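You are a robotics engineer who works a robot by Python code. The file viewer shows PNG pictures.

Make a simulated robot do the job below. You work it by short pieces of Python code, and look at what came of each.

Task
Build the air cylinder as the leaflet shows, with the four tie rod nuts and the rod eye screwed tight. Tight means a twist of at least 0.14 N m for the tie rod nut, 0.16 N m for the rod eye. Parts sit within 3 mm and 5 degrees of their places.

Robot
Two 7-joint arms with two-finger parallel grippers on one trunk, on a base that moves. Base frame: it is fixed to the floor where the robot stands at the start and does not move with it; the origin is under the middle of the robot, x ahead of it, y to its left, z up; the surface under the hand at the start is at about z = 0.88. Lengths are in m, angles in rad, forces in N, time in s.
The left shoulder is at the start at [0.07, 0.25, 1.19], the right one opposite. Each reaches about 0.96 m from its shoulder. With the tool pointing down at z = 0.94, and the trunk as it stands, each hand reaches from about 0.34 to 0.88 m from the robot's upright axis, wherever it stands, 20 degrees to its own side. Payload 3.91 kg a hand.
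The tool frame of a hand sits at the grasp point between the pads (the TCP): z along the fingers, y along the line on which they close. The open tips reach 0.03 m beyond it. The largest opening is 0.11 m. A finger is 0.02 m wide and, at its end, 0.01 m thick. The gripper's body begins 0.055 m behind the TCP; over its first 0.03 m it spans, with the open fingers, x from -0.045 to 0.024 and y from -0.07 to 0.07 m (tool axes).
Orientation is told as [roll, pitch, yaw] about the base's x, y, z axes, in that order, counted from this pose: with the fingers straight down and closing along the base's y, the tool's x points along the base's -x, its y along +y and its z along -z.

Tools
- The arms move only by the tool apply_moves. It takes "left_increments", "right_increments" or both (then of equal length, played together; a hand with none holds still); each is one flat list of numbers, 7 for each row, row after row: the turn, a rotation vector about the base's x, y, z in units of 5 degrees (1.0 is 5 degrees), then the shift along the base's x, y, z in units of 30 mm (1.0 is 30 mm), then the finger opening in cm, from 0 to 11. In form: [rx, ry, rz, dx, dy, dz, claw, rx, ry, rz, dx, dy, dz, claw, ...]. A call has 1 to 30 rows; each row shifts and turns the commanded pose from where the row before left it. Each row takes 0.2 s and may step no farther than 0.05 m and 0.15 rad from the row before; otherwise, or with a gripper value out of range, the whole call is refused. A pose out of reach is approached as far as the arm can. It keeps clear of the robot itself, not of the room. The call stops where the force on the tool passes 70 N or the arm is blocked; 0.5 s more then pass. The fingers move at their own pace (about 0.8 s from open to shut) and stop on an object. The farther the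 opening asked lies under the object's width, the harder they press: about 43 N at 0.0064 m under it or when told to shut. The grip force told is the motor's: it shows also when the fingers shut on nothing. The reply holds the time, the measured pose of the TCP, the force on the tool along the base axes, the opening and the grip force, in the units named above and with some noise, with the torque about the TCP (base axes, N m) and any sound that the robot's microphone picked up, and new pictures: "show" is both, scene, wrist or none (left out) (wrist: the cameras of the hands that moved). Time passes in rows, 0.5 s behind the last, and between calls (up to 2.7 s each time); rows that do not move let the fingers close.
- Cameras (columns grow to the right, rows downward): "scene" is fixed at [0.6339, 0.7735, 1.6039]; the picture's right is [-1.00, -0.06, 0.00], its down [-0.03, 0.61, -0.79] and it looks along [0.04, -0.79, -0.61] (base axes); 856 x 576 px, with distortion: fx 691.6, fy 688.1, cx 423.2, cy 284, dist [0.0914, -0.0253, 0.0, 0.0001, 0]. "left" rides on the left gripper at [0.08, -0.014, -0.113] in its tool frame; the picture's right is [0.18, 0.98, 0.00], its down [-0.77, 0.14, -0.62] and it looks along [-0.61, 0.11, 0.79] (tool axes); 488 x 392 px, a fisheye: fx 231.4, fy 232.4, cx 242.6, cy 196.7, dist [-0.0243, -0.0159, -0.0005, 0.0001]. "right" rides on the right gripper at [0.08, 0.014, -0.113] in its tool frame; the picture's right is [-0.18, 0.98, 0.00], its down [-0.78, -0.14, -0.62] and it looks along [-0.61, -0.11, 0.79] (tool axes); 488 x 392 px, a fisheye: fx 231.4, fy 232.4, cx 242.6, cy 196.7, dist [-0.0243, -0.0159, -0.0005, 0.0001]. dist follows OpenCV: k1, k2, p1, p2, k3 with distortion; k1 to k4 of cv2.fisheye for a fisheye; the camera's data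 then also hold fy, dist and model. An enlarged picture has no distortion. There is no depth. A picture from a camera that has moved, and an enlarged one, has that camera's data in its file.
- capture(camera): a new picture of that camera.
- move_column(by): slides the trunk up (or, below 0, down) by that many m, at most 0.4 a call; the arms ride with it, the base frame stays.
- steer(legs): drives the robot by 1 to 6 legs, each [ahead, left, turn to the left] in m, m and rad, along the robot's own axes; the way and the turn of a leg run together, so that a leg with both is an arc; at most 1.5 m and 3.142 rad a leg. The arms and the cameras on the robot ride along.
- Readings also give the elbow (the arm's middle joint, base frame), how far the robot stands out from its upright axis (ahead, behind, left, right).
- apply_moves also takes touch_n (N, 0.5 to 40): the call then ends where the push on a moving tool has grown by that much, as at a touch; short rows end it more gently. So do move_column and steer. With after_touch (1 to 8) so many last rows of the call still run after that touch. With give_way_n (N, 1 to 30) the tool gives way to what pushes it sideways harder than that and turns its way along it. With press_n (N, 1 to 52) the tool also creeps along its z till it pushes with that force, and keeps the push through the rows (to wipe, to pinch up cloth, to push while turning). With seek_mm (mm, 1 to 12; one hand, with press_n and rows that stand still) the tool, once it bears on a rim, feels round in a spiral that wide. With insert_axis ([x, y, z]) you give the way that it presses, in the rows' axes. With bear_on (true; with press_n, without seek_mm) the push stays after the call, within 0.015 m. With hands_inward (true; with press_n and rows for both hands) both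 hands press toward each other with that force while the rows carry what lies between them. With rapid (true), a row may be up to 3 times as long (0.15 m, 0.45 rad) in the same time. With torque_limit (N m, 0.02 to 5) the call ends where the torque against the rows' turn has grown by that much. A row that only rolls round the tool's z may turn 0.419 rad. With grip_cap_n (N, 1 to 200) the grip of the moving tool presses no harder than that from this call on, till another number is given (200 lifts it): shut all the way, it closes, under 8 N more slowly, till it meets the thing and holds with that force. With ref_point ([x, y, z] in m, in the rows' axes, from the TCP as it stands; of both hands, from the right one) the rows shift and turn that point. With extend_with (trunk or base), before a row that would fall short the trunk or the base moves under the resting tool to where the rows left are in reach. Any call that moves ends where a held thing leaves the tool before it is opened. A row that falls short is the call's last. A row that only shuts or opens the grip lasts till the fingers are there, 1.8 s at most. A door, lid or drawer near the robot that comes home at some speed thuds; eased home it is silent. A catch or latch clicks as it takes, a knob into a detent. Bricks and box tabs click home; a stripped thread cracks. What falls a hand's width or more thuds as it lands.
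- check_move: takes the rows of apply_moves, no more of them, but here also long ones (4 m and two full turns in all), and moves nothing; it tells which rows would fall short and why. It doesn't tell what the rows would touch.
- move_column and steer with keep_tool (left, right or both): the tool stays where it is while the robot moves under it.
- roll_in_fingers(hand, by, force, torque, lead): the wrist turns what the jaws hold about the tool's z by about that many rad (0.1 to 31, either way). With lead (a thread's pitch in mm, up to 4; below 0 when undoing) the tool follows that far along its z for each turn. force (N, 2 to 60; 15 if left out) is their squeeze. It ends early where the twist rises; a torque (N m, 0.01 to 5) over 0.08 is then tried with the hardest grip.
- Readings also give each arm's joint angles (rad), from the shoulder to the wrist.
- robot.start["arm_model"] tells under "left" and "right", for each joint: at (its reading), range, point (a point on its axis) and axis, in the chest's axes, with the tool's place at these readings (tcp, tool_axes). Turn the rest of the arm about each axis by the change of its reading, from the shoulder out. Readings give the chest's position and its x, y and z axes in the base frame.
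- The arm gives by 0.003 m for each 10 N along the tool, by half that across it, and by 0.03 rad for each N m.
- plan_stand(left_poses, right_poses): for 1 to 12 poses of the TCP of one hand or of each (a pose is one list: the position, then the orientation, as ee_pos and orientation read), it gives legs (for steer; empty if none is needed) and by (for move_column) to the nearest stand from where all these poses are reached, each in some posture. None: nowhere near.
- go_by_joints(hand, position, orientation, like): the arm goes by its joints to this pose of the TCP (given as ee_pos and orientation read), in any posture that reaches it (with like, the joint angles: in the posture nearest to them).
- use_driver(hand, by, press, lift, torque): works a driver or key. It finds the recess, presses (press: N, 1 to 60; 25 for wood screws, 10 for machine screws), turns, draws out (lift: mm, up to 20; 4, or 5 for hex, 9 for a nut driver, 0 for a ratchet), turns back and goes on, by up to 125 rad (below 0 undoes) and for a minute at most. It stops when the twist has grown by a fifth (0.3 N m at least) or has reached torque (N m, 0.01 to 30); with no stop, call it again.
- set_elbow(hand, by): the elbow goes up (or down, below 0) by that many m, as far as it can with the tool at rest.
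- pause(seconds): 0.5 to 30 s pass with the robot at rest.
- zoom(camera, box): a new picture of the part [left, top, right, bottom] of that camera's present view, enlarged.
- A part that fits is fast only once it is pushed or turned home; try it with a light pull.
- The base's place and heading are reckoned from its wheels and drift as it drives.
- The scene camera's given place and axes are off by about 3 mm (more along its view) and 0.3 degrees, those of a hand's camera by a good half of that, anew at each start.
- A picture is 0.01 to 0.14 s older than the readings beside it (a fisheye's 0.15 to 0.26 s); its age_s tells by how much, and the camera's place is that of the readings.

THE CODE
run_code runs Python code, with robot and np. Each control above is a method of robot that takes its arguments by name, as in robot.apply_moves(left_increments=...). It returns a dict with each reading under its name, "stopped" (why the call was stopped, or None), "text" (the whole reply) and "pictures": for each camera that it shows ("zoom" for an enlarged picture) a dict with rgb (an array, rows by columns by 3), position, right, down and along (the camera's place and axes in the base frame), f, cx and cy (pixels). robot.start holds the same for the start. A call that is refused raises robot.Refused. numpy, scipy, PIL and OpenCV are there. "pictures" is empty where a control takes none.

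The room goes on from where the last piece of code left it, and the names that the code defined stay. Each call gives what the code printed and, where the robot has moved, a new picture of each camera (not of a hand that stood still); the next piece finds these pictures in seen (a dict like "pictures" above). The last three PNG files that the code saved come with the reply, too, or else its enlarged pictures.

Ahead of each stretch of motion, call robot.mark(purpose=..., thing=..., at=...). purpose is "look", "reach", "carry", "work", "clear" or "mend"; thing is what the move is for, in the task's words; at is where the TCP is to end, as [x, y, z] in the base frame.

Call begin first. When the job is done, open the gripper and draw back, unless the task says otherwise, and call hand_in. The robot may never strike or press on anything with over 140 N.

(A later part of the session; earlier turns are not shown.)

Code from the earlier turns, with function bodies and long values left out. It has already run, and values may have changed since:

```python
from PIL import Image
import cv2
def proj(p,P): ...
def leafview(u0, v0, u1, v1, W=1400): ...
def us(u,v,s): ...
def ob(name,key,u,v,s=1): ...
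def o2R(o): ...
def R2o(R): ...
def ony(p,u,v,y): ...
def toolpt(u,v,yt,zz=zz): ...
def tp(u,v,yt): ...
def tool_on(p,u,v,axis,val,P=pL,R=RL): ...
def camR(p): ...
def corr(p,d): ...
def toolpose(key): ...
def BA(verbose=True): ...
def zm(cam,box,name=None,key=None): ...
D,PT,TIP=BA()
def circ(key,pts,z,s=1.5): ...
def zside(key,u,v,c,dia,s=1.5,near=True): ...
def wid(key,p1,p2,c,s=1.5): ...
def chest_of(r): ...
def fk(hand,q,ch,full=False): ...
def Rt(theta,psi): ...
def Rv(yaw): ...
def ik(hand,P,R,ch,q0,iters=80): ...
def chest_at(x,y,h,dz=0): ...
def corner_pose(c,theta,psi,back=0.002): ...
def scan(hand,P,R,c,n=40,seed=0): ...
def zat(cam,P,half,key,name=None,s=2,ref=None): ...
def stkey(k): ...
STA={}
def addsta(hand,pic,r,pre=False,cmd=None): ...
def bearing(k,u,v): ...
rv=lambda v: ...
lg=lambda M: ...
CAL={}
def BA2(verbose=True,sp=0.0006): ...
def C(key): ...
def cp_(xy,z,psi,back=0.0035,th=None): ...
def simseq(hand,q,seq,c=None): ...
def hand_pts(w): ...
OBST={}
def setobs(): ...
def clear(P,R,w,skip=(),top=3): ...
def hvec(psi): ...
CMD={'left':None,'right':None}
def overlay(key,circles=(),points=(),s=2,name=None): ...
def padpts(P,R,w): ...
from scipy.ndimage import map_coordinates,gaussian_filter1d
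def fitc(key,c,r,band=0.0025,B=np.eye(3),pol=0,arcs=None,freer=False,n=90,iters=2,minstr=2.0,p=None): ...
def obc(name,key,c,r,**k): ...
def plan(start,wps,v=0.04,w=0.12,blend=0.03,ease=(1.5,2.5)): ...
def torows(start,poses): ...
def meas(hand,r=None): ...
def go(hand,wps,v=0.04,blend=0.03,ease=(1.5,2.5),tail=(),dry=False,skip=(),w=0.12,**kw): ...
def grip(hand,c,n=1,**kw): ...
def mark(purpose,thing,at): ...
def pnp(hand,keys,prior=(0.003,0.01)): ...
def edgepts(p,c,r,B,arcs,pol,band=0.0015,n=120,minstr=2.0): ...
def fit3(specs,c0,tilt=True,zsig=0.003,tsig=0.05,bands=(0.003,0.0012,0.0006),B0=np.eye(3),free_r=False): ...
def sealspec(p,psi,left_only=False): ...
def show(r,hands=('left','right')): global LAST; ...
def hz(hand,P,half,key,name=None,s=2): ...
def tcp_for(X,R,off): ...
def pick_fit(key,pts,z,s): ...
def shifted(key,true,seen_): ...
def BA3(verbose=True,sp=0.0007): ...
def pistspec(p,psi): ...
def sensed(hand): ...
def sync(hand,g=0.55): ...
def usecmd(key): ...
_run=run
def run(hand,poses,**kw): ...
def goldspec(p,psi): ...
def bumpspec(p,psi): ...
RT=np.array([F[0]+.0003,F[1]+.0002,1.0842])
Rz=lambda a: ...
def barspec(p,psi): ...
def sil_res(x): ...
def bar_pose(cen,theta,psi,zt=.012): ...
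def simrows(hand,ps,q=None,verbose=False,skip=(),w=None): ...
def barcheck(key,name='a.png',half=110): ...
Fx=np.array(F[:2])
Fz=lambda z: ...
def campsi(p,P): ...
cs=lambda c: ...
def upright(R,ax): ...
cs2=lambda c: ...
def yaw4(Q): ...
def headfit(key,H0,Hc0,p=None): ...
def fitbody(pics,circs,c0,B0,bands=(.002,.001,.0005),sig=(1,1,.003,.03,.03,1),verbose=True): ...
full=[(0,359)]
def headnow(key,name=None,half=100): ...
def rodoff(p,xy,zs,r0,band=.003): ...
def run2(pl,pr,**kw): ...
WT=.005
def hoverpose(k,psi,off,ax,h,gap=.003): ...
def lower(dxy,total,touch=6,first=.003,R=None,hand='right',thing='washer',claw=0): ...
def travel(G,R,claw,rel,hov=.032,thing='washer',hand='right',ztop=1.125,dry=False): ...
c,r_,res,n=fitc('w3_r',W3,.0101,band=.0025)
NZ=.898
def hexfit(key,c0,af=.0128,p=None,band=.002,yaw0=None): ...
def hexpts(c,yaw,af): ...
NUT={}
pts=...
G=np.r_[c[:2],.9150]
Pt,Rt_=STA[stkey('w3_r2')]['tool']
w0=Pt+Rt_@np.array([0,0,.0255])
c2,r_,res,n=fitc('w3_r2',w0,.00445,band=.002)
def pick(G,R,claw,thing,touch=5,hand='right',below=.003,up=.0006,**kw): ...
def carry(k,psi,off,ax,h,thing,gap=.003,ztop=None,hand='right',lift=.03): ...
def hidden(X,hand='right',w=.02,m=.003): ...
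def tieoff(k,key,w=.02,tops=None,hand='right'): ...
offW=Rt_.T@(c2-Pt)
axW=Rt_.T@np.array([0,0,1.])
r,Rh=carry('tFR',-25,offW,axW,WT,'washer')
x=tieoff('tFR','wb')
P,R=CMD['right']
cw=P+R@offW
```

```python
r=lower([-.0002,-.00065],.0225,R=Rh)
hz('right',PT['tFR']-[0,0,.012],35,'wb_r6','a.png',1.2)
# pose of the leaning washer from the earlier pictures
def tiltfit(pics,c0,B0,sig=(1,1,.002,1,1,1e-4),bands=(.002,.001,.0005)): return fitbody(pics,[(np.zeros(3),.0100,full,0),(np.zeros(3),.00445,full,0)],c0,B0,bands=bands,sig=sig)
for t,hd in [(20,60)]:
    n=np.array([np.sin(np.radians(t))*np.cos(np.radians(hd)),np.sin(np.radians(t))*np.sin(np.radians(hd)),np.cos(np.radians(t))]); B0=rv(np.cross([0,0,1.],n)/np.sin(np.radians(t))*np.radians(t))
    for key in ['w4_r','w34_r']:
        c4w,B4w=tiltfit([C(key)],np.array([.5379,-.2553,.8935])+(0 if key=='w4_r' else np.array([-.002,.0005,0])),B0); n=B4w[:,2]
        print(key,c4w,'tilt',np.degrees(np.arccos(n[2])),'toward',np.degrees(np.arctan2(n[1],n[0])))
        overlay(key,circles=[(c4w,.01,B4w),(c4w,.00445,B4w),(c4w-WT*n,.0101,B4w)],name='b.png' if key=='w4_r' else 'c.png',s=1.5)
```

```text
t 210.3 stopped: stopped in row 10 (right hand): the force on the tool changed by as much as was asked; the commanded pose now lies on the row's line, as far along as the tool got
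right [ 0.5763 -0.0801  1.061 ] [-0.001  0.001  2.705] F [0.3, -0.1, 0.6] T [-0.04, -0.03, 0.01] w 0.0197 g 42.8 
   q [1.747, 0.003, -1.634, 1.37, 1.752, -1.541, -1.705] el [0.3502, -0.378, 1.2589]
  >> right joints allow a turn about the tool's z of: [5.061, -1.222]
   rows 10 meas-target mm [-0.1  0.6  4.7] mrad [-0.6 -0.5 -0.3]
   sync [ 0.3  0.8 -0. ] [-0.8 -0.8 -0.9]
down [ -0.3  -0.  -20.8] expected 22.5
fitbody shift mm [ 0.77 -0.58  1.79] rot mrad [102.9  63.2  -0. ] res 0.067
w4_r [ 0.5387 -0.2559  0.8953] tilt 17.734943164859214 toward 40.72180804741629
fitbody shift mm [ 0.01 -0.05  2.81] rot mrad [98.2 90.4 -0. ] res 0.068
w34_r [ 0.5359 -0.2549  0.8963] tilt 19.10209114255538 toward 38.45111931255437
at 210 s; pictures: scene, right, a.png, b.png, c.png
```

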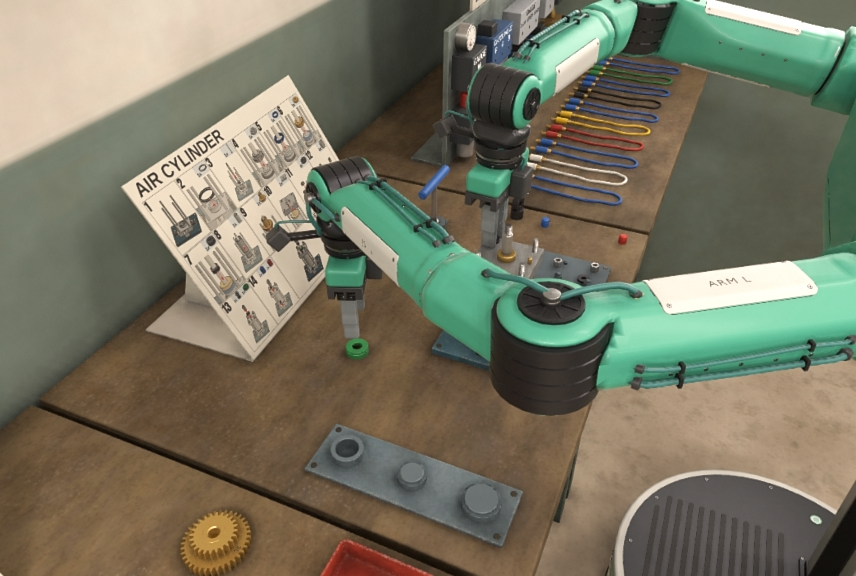

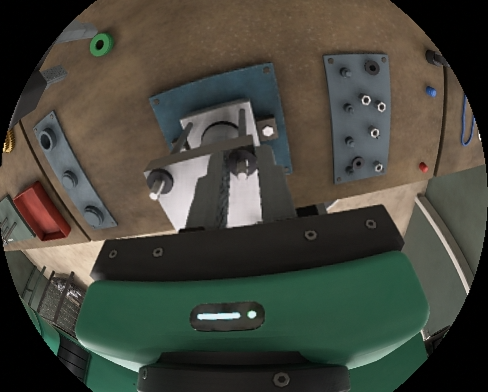

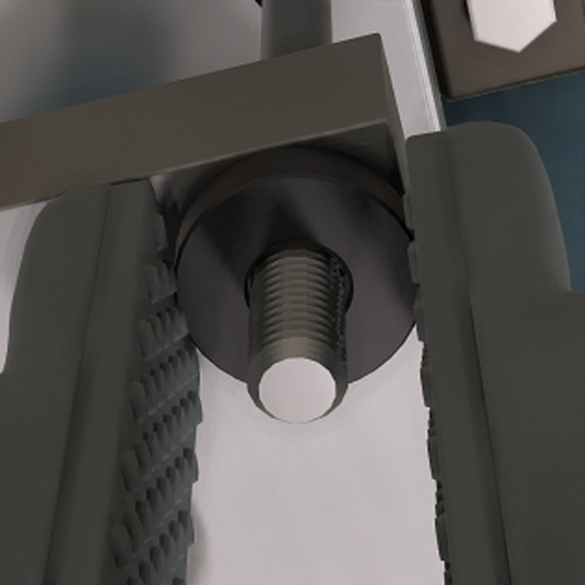

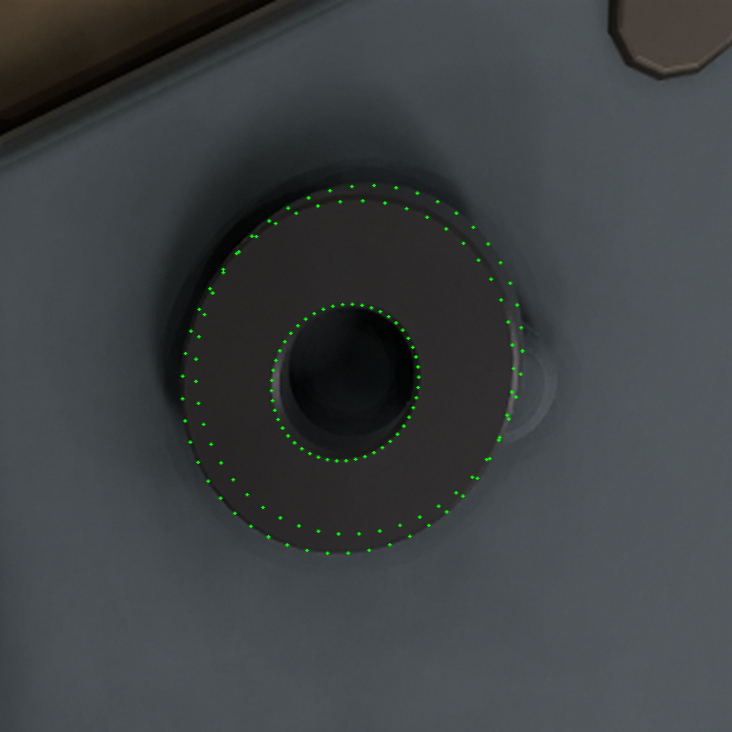

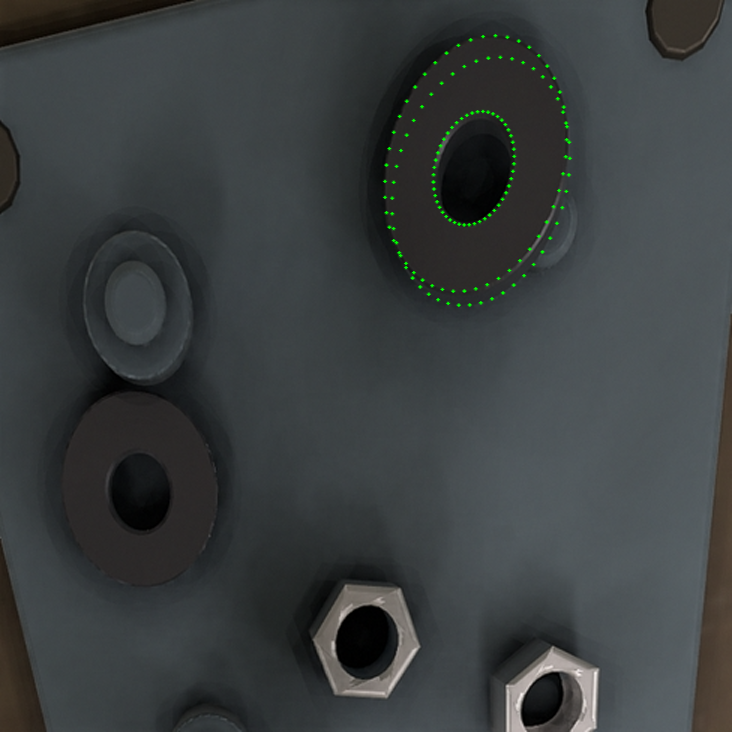

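```python
W4=np.array([.5382,-.2550,.894]); R4=Rt(18.4,-140); G4=W4-R4@np.array([0,0,.0255])
ps=travel(G4,R4,3.0,2.8,dry=True,ztop=1.11)
simrows('right',ps,verbose=True)
print(clear(G4,R4,.028,('w4',),5))
```

```text
rows 21 max err 0.0001 max step 0.11 min|j6| 1.56 arm (92, 'tFR', 20) hand ((16.4, 'tips', 'pegF'), 20) end [ 1.72  0.15 -1.97  1.35  1.83 -1.56  0.07] [ 0.33 -0.44  1.24]
0 [ 1.74 -0.01 -1.64  1.35  1.75 -1.54 -1.72] [ 0.35 -0.38  1.26] arm 116 rod (2.2, 'tips', 'headon') e 0.0001
1 [ 1.75 -0.01 -1.63  1.34  1.76 -1.55 -1.72] [ 0.35 -0.38  1.26] arm 123 rod (8.7, 'tips', 'headon') e 0.0000
2 [ 1.77 -0.01 -1.61  1.33  1.78 -1.57 -1.73] [ 0.35 -0.38  1.27] arm 142 rod (11.7, 'tips', 'tFR') e 0.0000
3 [ 1.8  -0.   -1.6   1.33  1.8  -1.6  -1.67] [ 0.35 -0.38  1.28] arm 161 rod (22.2, 'tips', 'rod') e 0.0000
4 [ 1.82  0.01 -1.62  1.34  1.8  -1.61 -1.57] [ 0.35 -0.38  1.29] arm 163 rod (27.3, 'tips', 'tFR') e 0.0000
5 [ 1.83  0.02 -1.63  1.35  1.8  -1.62 -1.46] [ 0.34 -0.39  1.29] arm 164 rod (26.3, 'tips', 'tFR') e 0.0000
6 [ 1.84  0.04 -1.65  1.36  1.8  -1.62 -1.35] [ 0.34 -0.39  1.29] arm 164 rod (27.4, 'tips', 'tFR') e 0.0000
7 [ 1.84  0.05 -1.67  1.37  1.81 -1.63 -1.24] [ 0.34 -0.39  1.3 ] arm 164 rod (32.9, 'tips', 'tFR') e 0.0000
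8 [ 1.85  0.06 -1.68  1.37  1.81 -1.64 -1.14] [ 0.34 -0.4   1.3 ] arm 164 rod (41.4, 'tips', 'tFR') e 0.0000
9 [ 1.86  0.07 -1.7   1.38  1.82 -1.65 -1.03] [ 0.33 -0.4   1.3 ] arm 165 rod (51.6, 'tips', 'tFR') e 0.0000
10 [ 1.87  0.08 -1.72  1.38  1.83 -1.66 -0.93] [ 0.33 -0.4   1.31] arm 165 rod (62.8, 'tips', 'tFR') e 0.0000
11 [ 1.87  0.09 -1.73  1.38  1.83 -1.67 -0.83] [ 0.33 -0.41  1.31] arm 166 rod (71.8, 'tips', 'headon') e 0.0000
12 [ 1.87  0.1  -1.75  1.38  1.84 -1.68 -0.72] [ 0.33 -0.41  1.31] arm 165 rod (80.2, 'tips', 'headon') e 0.0000
13 [ 1.87  0.11 -1.77  1.38  1.85 -1.68 -0.62] [ 0.33 -0.42  1.31] arm 162 rod (86.9, 'tips', 'headon') e 0.0000
14 [ 1.87  0.12 -1.79  1.39  1.86 -1.68 -0.52] [ 0.33 -0.42  1.3 ] arm 158 rod (91.3, 'tips', 'headon') e 0.0000
15 [ 1.86  0.12 -1.82  1.39  1.86 -1.67 -0.42] [ 0.33 -0.42  1.3 ] arm 150 rod (89.6, 'box', 'tFR') e 0.0000
16 [ 1.84  0.13 -1.84  1.39  1.86 -1.66 -0.31] [ 0.33 -0.43  1.29] arm 143 rod (84.4, 'box', 'tFR') e 0.0000
17 [ 1.83  0.14 -1.87  1.38  1.86 -1.66 -0.21] [ 0.33 -0.43  1.29] arm 138 rod (83.8, 'box', 'tFR') e 0.0000
18 [ 1.82  0.15 -1.89  1.38  1.87 -1.65 -0.11] [ 0.33 -0.43  1.28] arm 134 tFR (82.7, 'rail', 'headon') e 0.0000
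19 [ 1.8   0.16 -1.91  1.37  1.87 -1.63 -0.01] [ 0.33 -0.44  1.27] arm 126 tFR (74.6, 'tips', 'pegF') e 0.0000
20 [ 1.77  0.16 -1.94  1.36  1.86 -1.61  0.06] [ 0.33 -0.44  1.26] arm 113 tFR (50.1, 'tips', 'pegF') e 0.0000
21 [ 1.74  0.15 -1.96  1.36  1.85 -1.58  0.07] [ 0.33 -0.44  1.25] arm 101 tFR (31.4, 'tips', 'pegF') e 0.0000
22 [ 1.73  0.15 -1.96  1.35  1.83 -1.57  0.07] [ 0.33 -0.44  1.25] arm 94 tFR (20.1, 'tips', 'pegF') e 0.0001
23 [ 1.72  0.15 -1.97  1.35  1.83 -1.56  0.07] [ 0.33 -0.44  1.24] arm 92 tFR (16.4, 'tips', 'pegF') e 0.0000
rows 24 max err 0.0001 max step 0.11 min|j6| 1.54 arm (92, 'tFR', 23) hand ((2.2, 'tips', 'headon'), 0) end [ 1.72  0.15 -1.97  1.35  1.83 -1.56  0.07] [ 0.33 -0.44  1.24]
[(5.6, 'tips', 'table'), (10.7, 'tips', 'pegF'), (13.3, 'tips', 'n4'), (14.6, 'fing', 'pegF'), (22.5, 'tips', 'n3')]
at 210 s; pictures: none, as the robot has not moved
```

```python
r=travel(G4,R4,3.0,2.8,ztop=1.11)
hz('right',W4,30,'w4_r2')
B0=R4@np.diag([1,-1,-1.])
c4w,B4w=tiltfit([C('w4_r2')],W4,B0,sig=(1,1,.0003,1,1,1e-4)); n=B4w[:,2]
print(c4w,'tilt',np.degrees(np.arccos(n[2])),'toward',np.degrees(np.arctan2(n[1],n[0])))
overlay('w4_r2',circles=[(c4w,.01,B4w),(c4w,.00445,B4w),(c4w-WT*n,.0101,B4w)],name='a.png',s=1.8)
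```

```text
rows 21 max err 0.0001 max step 0.11 min|j6| 1.56 arm (92, 'tFR', 20) hand ((16.4, 'tips', 'pegF'), 20) end [ 1.72  0.15 -1.97  1.35  1.83 -1.56  0.07] [ 0.33 -0.44  1.24]
t 215.8 stopped: None
right [ 0.5515 -0.2442  0.9471] [-0.006  0.329  0.699] F [-0.2, -0.4, -0.3] T [0.0, 0.03, -0.01] w 0.0298 g 0.0 
   q [1.721, 0.157, -1.965, 1.374, 1.824, -1.569, 0.087] el [0.3297, -0.4383, 1.2434]
  >> right joints allow a turn about the tool's z of: [3.142, -2.967]
   rows 24 meas-target mm [-0.6 -0.9 -1.5] mrad [-9.4  2.4  2.8]
   sync [-0.2 -0.6 -1.3] [-8.4  4.2  1.3]
fitbody shift mm [-1.68 -1.65  6.19] rot mrad [10.4 36.4 -0. ] res 0.053
[ 0.5365 -0.2566  0.9002] tilt 19.69363201207675 toward 34.955052332492706
at 216 s; pictures: scene, right, a.png
```

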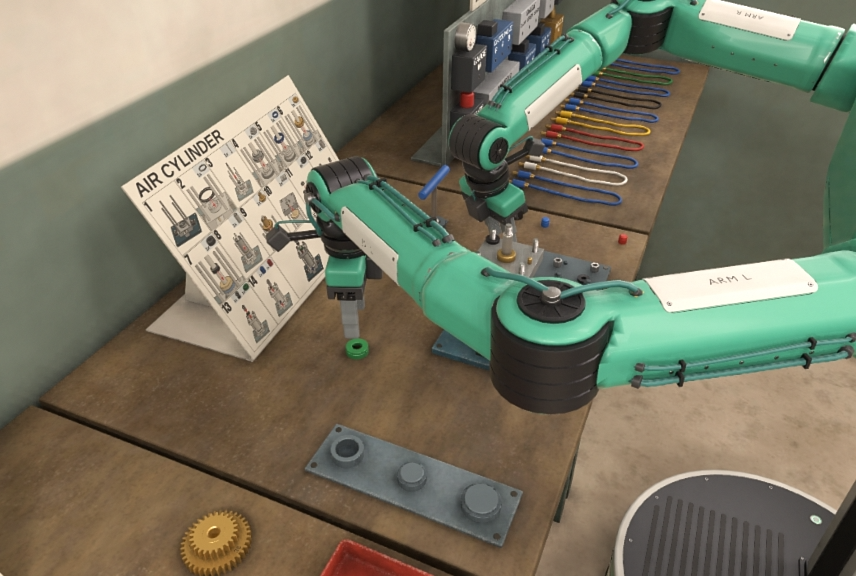

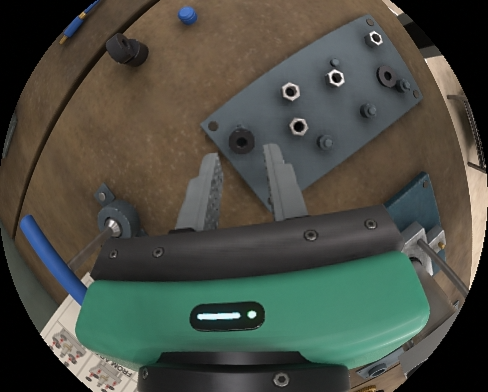

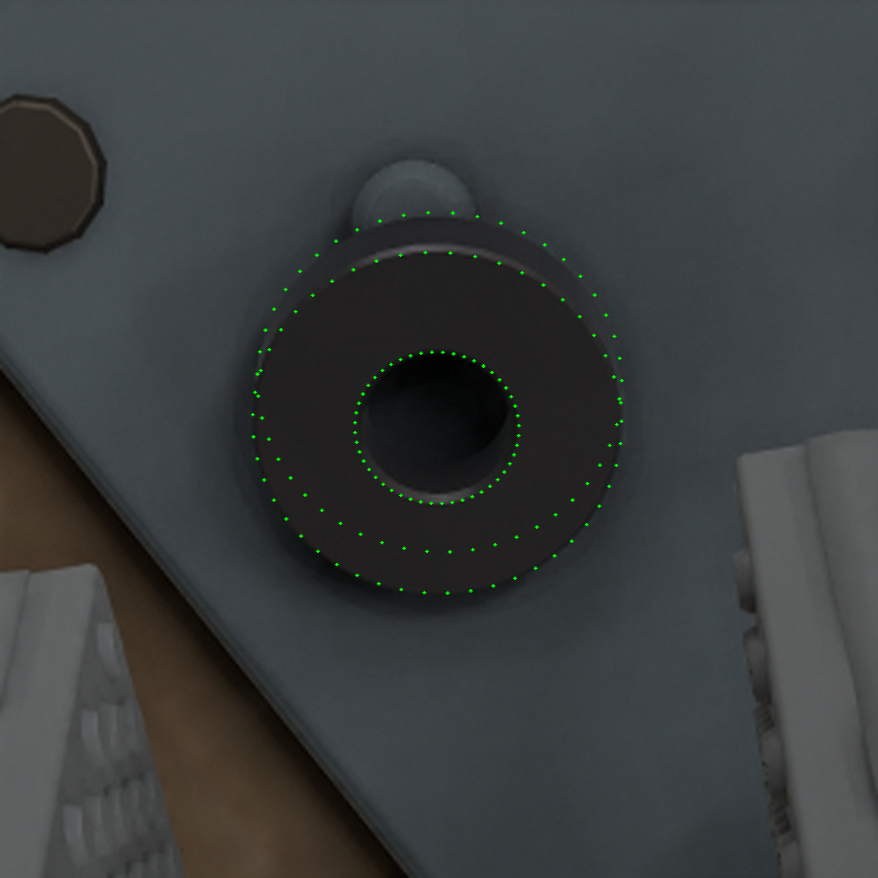

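```python
p=C('w4_r2'); o=np.array(p['position']); cW=o+(c4w-o)*(.894-o[2])/(c4w[2]-o[2]); print(cW)
R4=Rt(19,-141); G4=cW-R4@np.array([0,0,.025])
r=pick(G4,R4,2.6,'washer',below=.002)
hz('right',cW,36,'w4_r3'); Pt,Rt_=STA[stkey('w4_r3')]['tool']
print('expected in-hand',Rt_.T@(cW-Pt)*1e3)
B0=Rt_@np.diag([1,-1,-1.]); w0=Pt+Rt_@np.array([0,0,.026]); c2,r_,res,n=fitc('w4_r3',w0,.00445,band=.002,B=B0); print(c2,r_,res,Rt_.T@(c2-Pt)*1e3)
overlay('w4_r3',circles=[(c2,.0101,B0),(c2,.00445,B0),(c2-WT*B0[:,2],.0101,B0)],points=padpts(Pt,Rt_,r['right_grip_width']),name='a.png',s=1.8)
```

```text
[ 0.5373 -0.2566  0.894 ]
t 219.2 stopped: None
right [ 0.5442 -0.251   0.9171] [0.    0.332 0.683] F [0.4, 0.4, -0.3] T [0.01, -0.01, -0.05] w 0.0197 g 42.5 
   q [1.679, 0.173, -1.979, 1.388, 1.789, -1.539, 0.108] el [0.3324, -0.4457, 1.2262]
  >> right joints allow a turn about the tool's z of: [3.142, -2.967] | a touch in row 10; it went on from row 11
   rows 12 meas-target mm [0.8 0.7 0.3] mrad [-0.2  0.3  2.3]
   sync [ 0.2  0.9 -0.3] [-1.4  0.8  3.2]
TCP [ 0.5442 -0.251   0.9171] goal [ 0.5436 -0.2515  0.9176]
expected in-hand [ 0.4079 -0.3123 25.4383]
[ 0.537  -0.2565  0.8935] 0.004505524041705739 0.0999999999999993 [ 0.442  -0.0255 26.    ]
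at 219 s; pictures: scene, right, a.png
```

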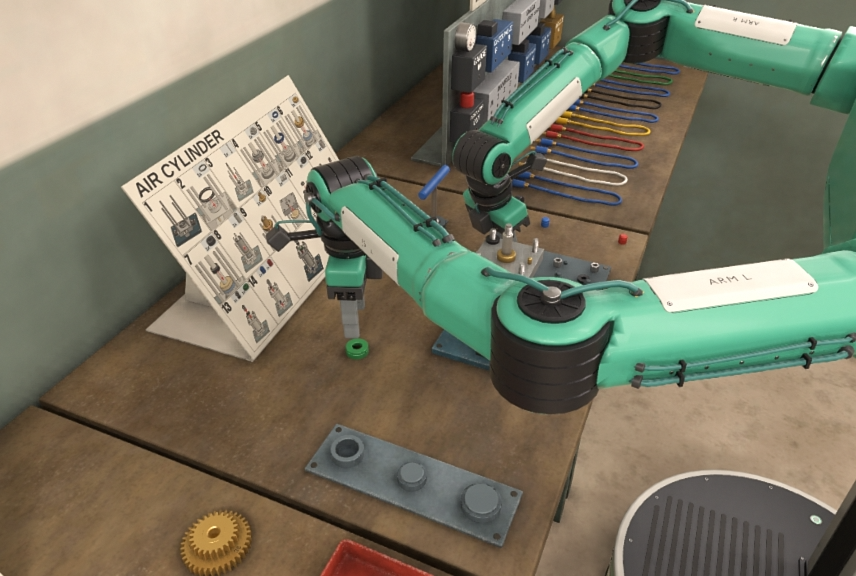

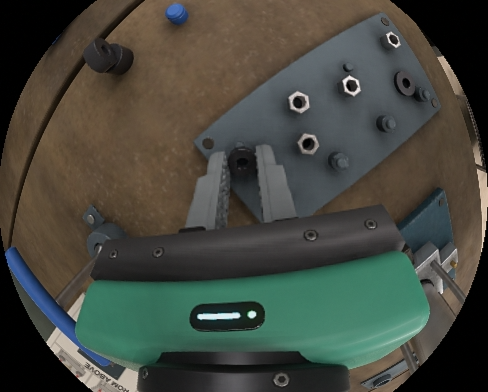

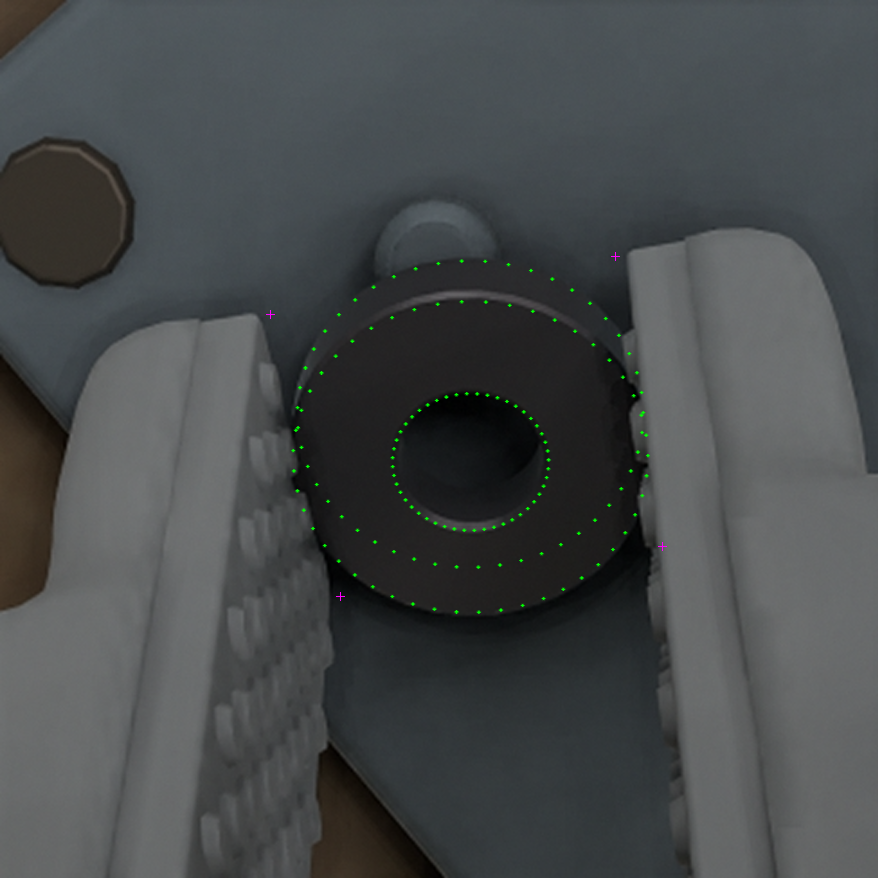

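```python
offW=Rt_.T@(c2-Pt); axW=np.array([0,0,-1.]); OBST.pop('w4')
r,Rh=carry('tNR',-80,offW,axW,WT,'washer')
x=tieoff('tNR','wc')
P,R=CMD['right']; cw=P+R@offW; print('washer-rod',(cw-PT['tNR']-x)*1e3)
hz('right',PT['tNR']-[0,0,.004],22,'wc_r5'); overlay('wc_r5',circles=[(PT['tNR']+x,.0029),(np.r_[PT['tNR'][:2],1.031]+x,.0039),(cw,.00445),(cw,.0101)],name='a.png',s=1.4)
zat('scene',PT['tNR']+[0,0,.005],14,'wc_s3'); overlay('wc_s3',circles=[(PT['tNR'],.0028),(cw-x,.0101),(cw-x,.00445),(cw-x-[0,0,WT],.0101)],name='b.png',s=1.3)
```

```text
rows 14 max err 0.0002 max step 0.13 min|j6| 1.51 arm (109, 'tFR', 0) hand ((6.9, 'tips', 'tNR'), 13) end [ 1.83  0.02 -1.65  1.53  1.83 -1.51 -0.61] [ 0.34 -0.38  1.29]
t 222.9 stopped: None
right [ 0.5169 -0.0572  1.0822] [-0.002 -0.004  1.743] F [-0.6, 0.0, 0.4] T [0.02, -0.02, 0.02] w 0.0197 g 42.9 
   q [1.827, 0.026, -1.646, 1.557, 1.826, -1.501, -0.592] el [0.3431, -0.3885, 1.2936]
  >> right joints allow a turn about the tool's z of: [4.014, -2.443]
   rows 17 meas-target mm [-0.4 -1.6 -0.6] mrad [ 4.3 -1.3 -2.3]
   sync [ 0.4 -0.6 -1. ] [ 4.3 -0.1 -3.1]
tFL [-1.79 -1.04] 2.9 0.038 90
tFR [-1.45 -0.21] 2.99 0.056 89
fixture offset mm [-1.    0.11 -1.24]
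washer-rod [ 1.237  -0.3575  8.6529]
at 223 s; pictures: scene, right, t.png, a.png, b.png
```

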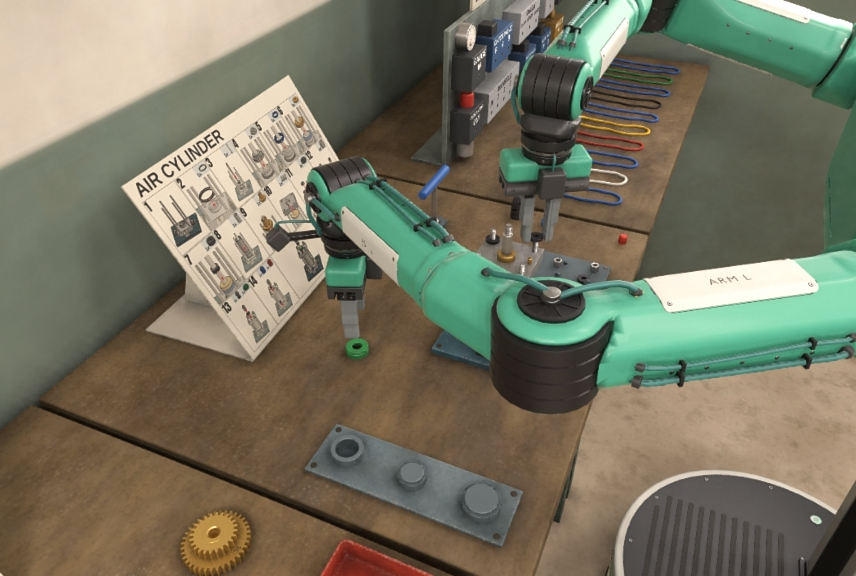

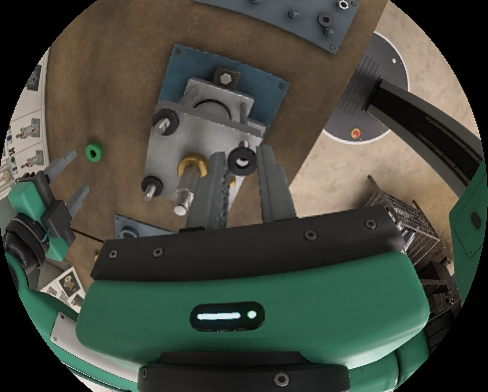

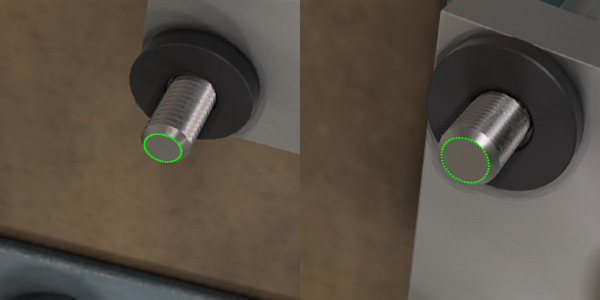

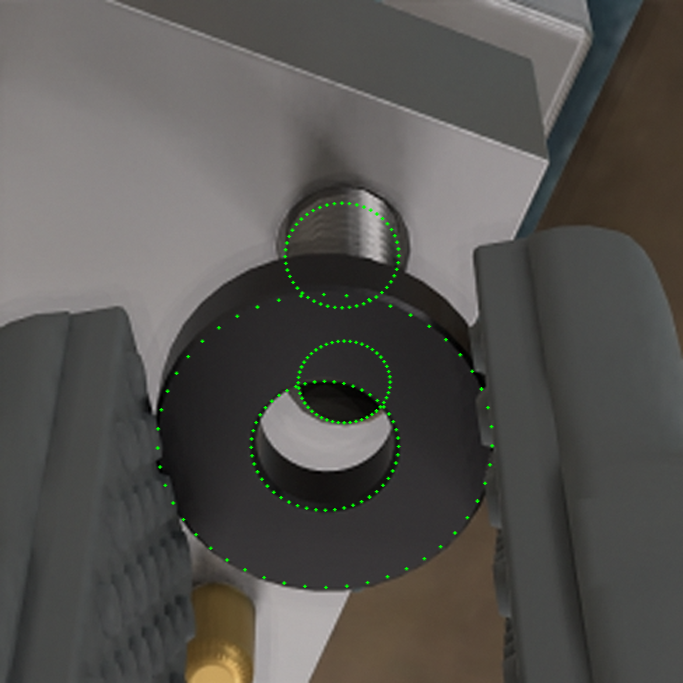

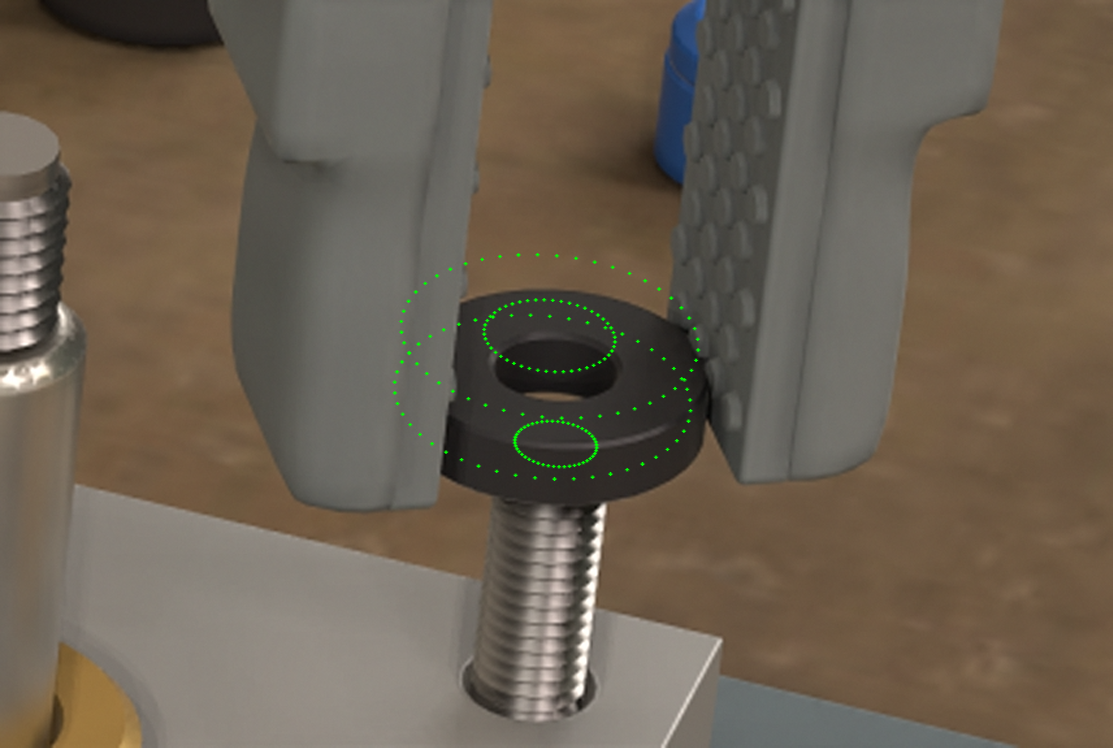

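```python
def shifted(p,x): q=dict(p); q['position']=np.array(p['position'])-x; return q
def ray3(p,c): o=np.array(p['position']); d=c-o; return o,d/np.linalg.norm(d)
def meet(rays):
    A=sum(np.eye(3)-np.outer(d,d) for o,d in rays); b=sum((np.eye(3)-np.outer(d,d))@o for o,d in rays); X=np.linalg.solve(A,b)
    return X,[round(float(np.linalg.norm(np.cross(X-o,d)))*1e3,2) for o,d in rays]
pS=C('wc_s3'); pH=shifted(C('wc_r5'),x)
cs_,r_,res,n=fitc('wc_s3',cw-x+[-.0005,0,-.0024],.00445,band=.001); print(cs_,r_,res)
X,e=meet([ray3(pS,cs_),ray3(pH,cw-x)]); print('washer-rod',(X-PT['tNR'])*1e3,e)
overlay('wc_s3',circles=[(X,.0101),(X,.00445),(X-[0,0,WT],.0101),(PT['tNR'],.0028)],name='b.png',s=1.3)
print(rodoff(pS,PT['tNR'],np.linspace(1.031,1.04,10),.0039))
```

```text
[ 0.5181 -0.056   1.0551] 0.004073201142768527 0.09960395865878234
washer-rod [0.997  0.8043 6.7043] [0.24, 0.24]
(np.float64(0.0), np.float64(7.8), array([-0.99,  0.15]))
at 223 s; pictures: b.png
```

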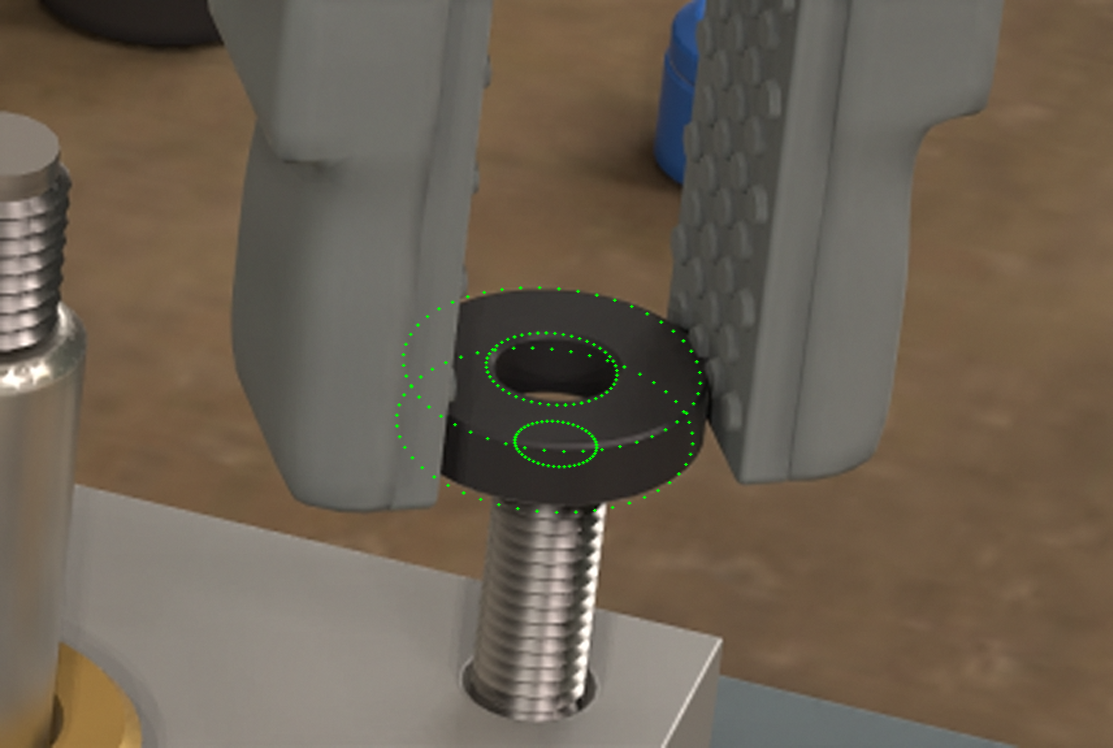

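```python
r=lower([-.00085,-.0006],.0215,first=.0018,R=Rh)
zat('scene',PT['tNR']+[0,0,-.01],14,'wc_s4','b.png',1.0)
```

```text
t 225.1 stopped: None
right [ 0.517  -0.0572  1.061 ] [0.    0.006 1.744] F [0.3, 0.2, 3.9] T [-0.01, -0.04, -0.02] w 0.0197 g 43.1 
   q [1.799, 0.023, -1.669, 1.569, 1.792, -1.484, -0.579] el [0.3449, -0.3857, 1.2812]
  >> right joints allow a turn about the tool's z of: [4.014, -2.443]
   rows 10 meas-target mm [ 0.3 -0.6  3.1] mrad [-5.9 -1.  -1.3]
   sync [ 0.3 -0.3  2.6] [-5.6 -1.9 -2.8]
down [ -0.6  -1.2 -21.2] expected 21.5
at 225 s; pictures: scene, right, b.png
```

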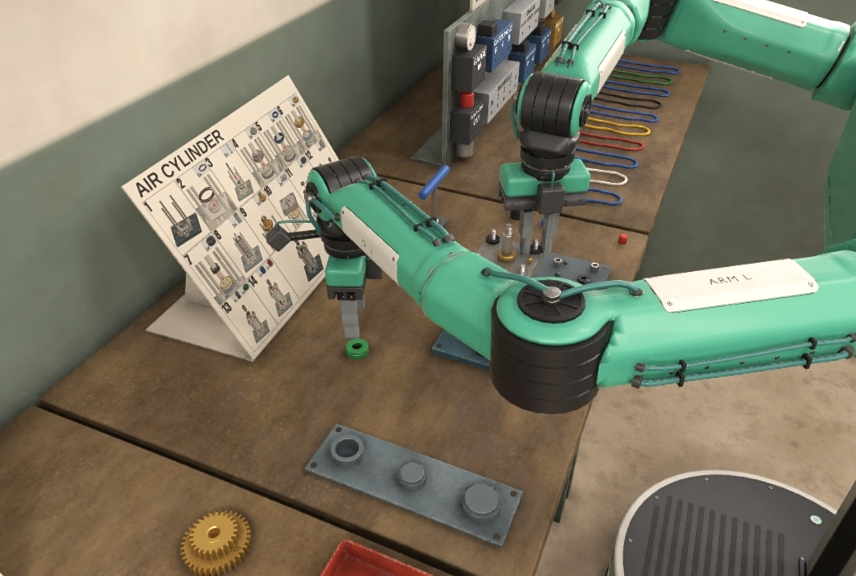

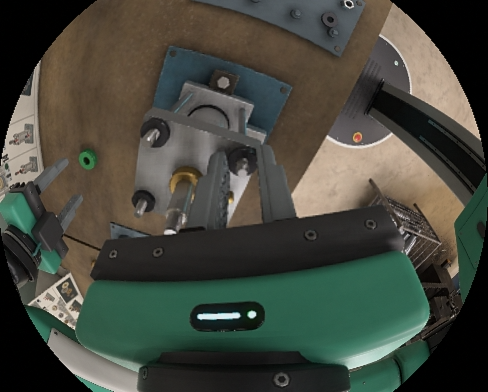

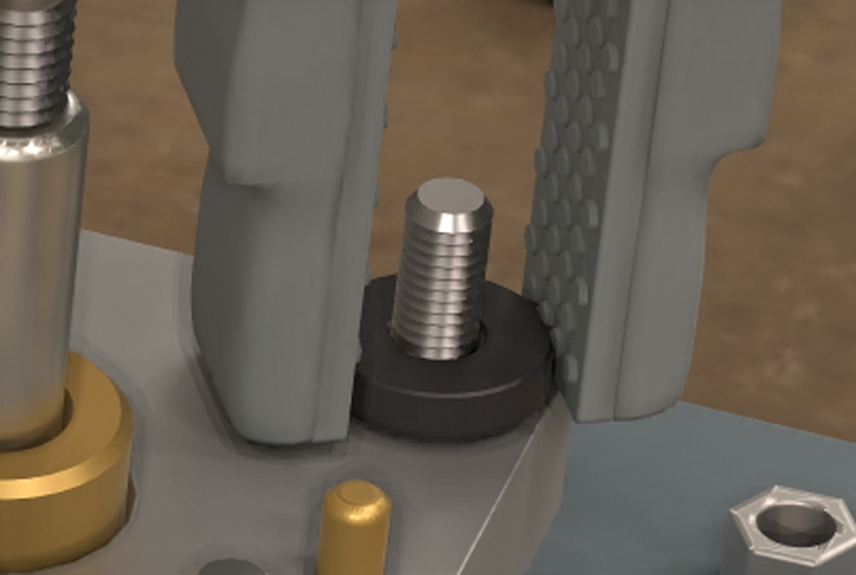

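```python
W1=np.array([.4131,-.1783,.890])
r=travel(np.r_[W1[:2],.916],Rt(0,-78),3.0,2.7,ztop=1.105)
hz('right',W1,45,'w1_r'); c,r_,res,n=fitc('w1_r',W1,.00445,band=.003); print((c-W1)*1e3,r_,res,n)
P,R=CMD['right']
pts=padpts(np.r_[c[:2],.916],R,.026)
o=hexfit('w1_r',np.r_[OBST['n1'][:2],NZ]+c-W1); NUT['n1']=o; print(o)
overlay('w1_r',circles=[(c,.0101),(c,.00445)],points=list(pts)+hexpts(*o[:3]),name='a.png',s=1.8)
print(clear(np.r_[c[:2],.916],R,.026,('w1',)))
```

```text
rows 10 max err 0.0002 max step 0.12 min|j6| 1.34 arm (126, 'tNR', 9) hand ((18.2, 'tips', 'n1'), 9) end [ 1.67  0.38 -1.82  2.01  1.56 -1.34 -0.52] [ 0.28 -0.52  1.22]
t 228.3 stopped: None
right [ 0.4128 -0.1774  0.9467] [ 0.002 -0.003  1.782] F [-0.2, 0.1, 0.9] T [0.0, -0.01, 0.0] w 0.0292 g 0.0 
   q [1.67, 0.387, -1.817, 2.03, 1.562, -1.342, -0.51] el [0.2825, -0.5198, 1.2237]
  >> right joints allow a turn about the tool's z of: [3.491, -2.443]
   rows 13 meas-target mm [-0.3  0.9 -1.3] mrad [2.5 2.6 1.8]
   sync [-0.2  0.3 -1. ] [0.9 3.8 1.2]
[-0.6334 -2.0452  0.    ] 0.004170324993991787 0.0385812318561353 90
(array([ 0.3909, -0.2087,  0.898 ]), np.float64(8.526964424378903), np.float64(0.012358914551849506), np.float64(0.9243478011022782))
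[(3.4, 'tips', 'n1'), (5.1, 'tips', 'table'), (8.9, 'tips', 'pegN')]
at 228 s; pictures: scene, right, a.png
```

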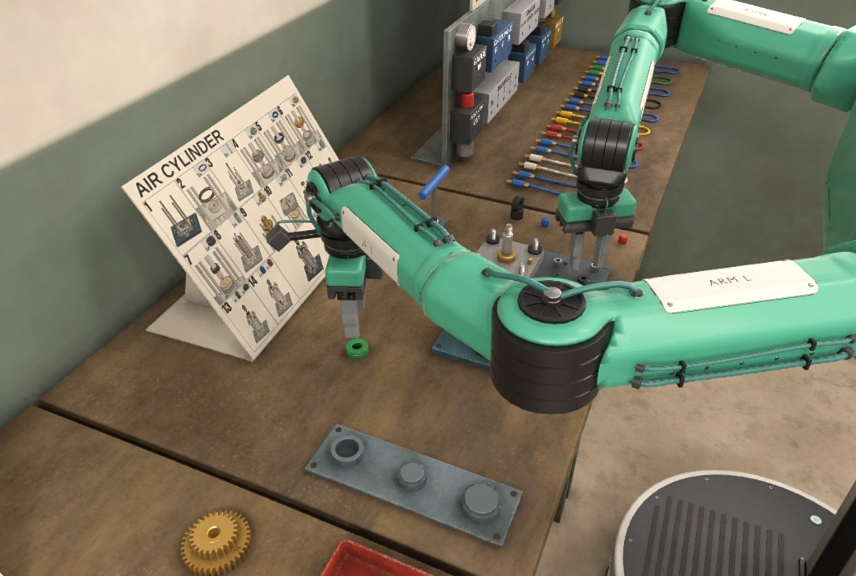

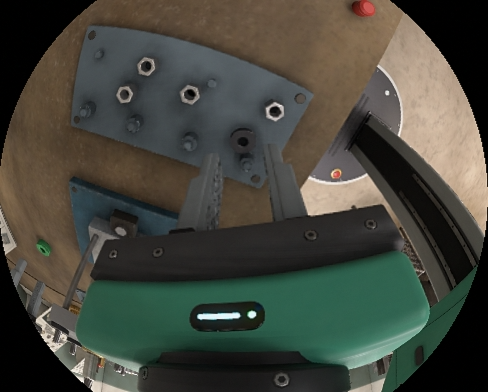

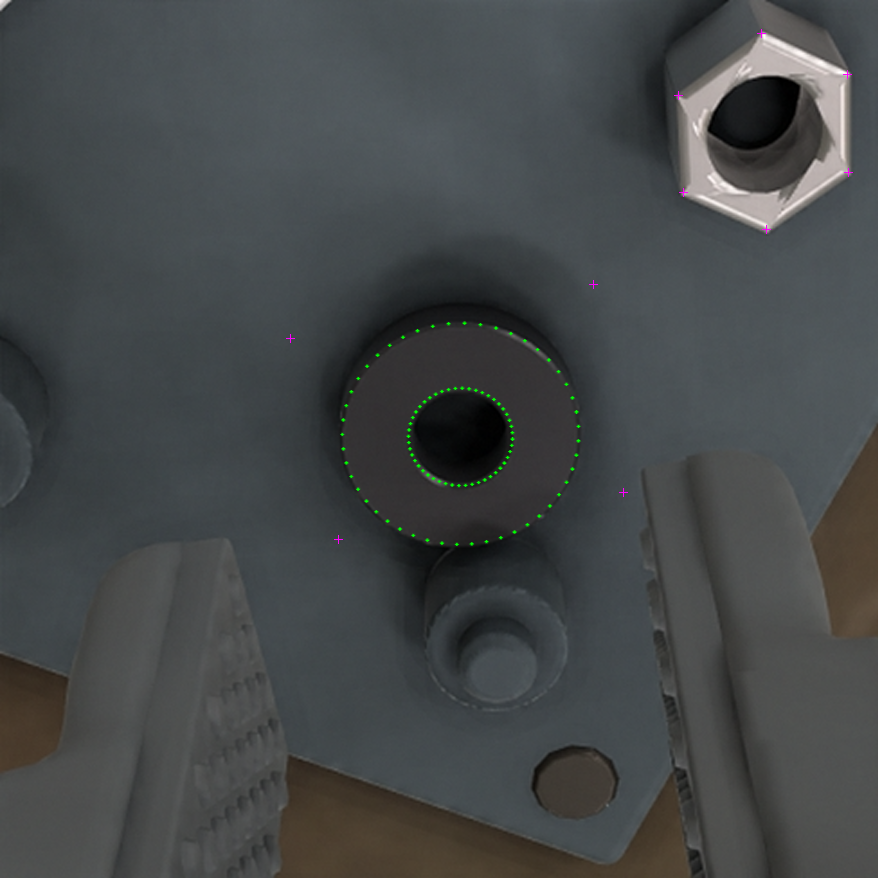

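```python
hz('right',np.array([.48,-.23,.898]),60,'nu_r2')
G=np.r_[c[:2],.9155]
r=pick(G,Rt(0,-81),2.6,'washer',below=.002)
hz('right',c,36,'w1_r2'); Pt,Rt_=STA[stkey('w1_r2')]['tool']
w0=Pt+Rt_@np.array([0,0,.0264]); c2,r_,res,n=fitc('w1_r2',w0,.00445,band=.002); print(c2,r_,res,Rt_.T@(c2-Pt)*1e3)
overlay('w1_r2',circles=[(c2,.0101),(c2,.00445)],points=padpts(Pt,Rt_,r['right_grip_width']),name='a.png',s=1.4)
offW=Rt_.T@(c2-Pt); axW=Rt_.T@np.array([0,0,1.]); OBST.pop('w1')
if abs(r['right_grip_width']-.0198)<.001 and np.abs(offW[:2]).max()<.002:
    r,Rh=carry('tNL',-81,offW,axW,WT,'washer')
    x=tieoff('tNL','wd')
    P,R=CMD['right']; cw=P+R@offW; print('washer-rod',(cw-PT['tNL']-x)*1e3)
    hz('right',PT['tNL']-[0,0,.004],22,'wd_r5'); overlay('wd_r5',circles=[(PT['tNL']+x,.0029),(np.r_[PT['tNL'][:2],1.031]+x,.0039),(cw,.00445),(cw,.0101)],name='a.png',s=1.4)
    zat('scene',PT['tNL']+[0,0,.005],14,'wd_s3'); overlay('wd_s3',circles=[(PT['tNL'],.0028),(cw-x,.0101),(cw-x,.00445),(cw-x-[0,0,WT],.0101)],name='b.png',s=1.3)
```

```text
t 231.3 stopped: None
right [ 0.4124 -0.1802  0.9164] [0.    0.001 1.731] F [0.0, -0.3, 0.9] T [-0.03, -0.05, 0.0] w 0.0192 g 43.3 
   q [1.634, 0.38, -1.864, 2.021, 1.501, -1.302, -0.452] el [0.2871, -0.5151, 1.2076]
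  >> right joints allow a turn about the tool's z of: [3.491, -2.443] | a touch in row 11; it went on from row 12
   rows 12 meas-target mm [-0.1  0.1  1.8] mrad [-1.  -0.2  3.1]
   sync [0.1 0.2 0. ] [-2.1  0.4  3.7]
TCP [ 0.4124 -0.1802  0.9164] goal [ 0.4125 -0.1803  0.9155]
[ 0.4125 -0.1799  0.8894] 0.004516143783920646 0.04999999999999917 [-0.3445 -0.0374 26.3996]
rows 14 max err 0.0002 max step 0.14 min|j6| 1.38 arm (132, 'tNR', 0) hand ((7.2, 'tips', 'tNL'), 13) end [ 1.82 -0.14 -1.64  1.35  1.83 -1.52 -0.61] [ 0.36 -0.32  1.29]
t 235.0 stopped: None
right [0.5405 0.0027 1.0822] [0.    0.001 1.731] F [-0.8, -0.8, -0.4] T [-0.01, -0.01, -0.02] w 0.0192 g 42.8 
   q [1.824, -0.136, -1.63, 1.37, 1.831, -1.527, -0.599] el [0.3593, -0.3256, 1.2851]
  >> right joints allow a turn about the tool's z of: [3.84, -2.269]
   rows 17 meas-target mm [-0.3 -0.1 -1. ] mrad [ 0.2 -0.4  3.1]
   sync [ 0.1  0.5 -1.2] [0.8 0.6 3.8]
tFL [-0.45 -0.88] 2.96 0.051 90
tFR [-0.34 -0.1 ] 2.93 0.05 90
tNR [ 0.34 -0.38] 2.9 0.0 90
rod [-0.29 -1.07] 4.26 0.112 81
fixture offset mm [ 0.07 -0.25 -1.28]
washer-rod [-0.0445  0.5144  8.6284]
at 235 s; pictures: scene, right, t.png, a.png, b.png
```

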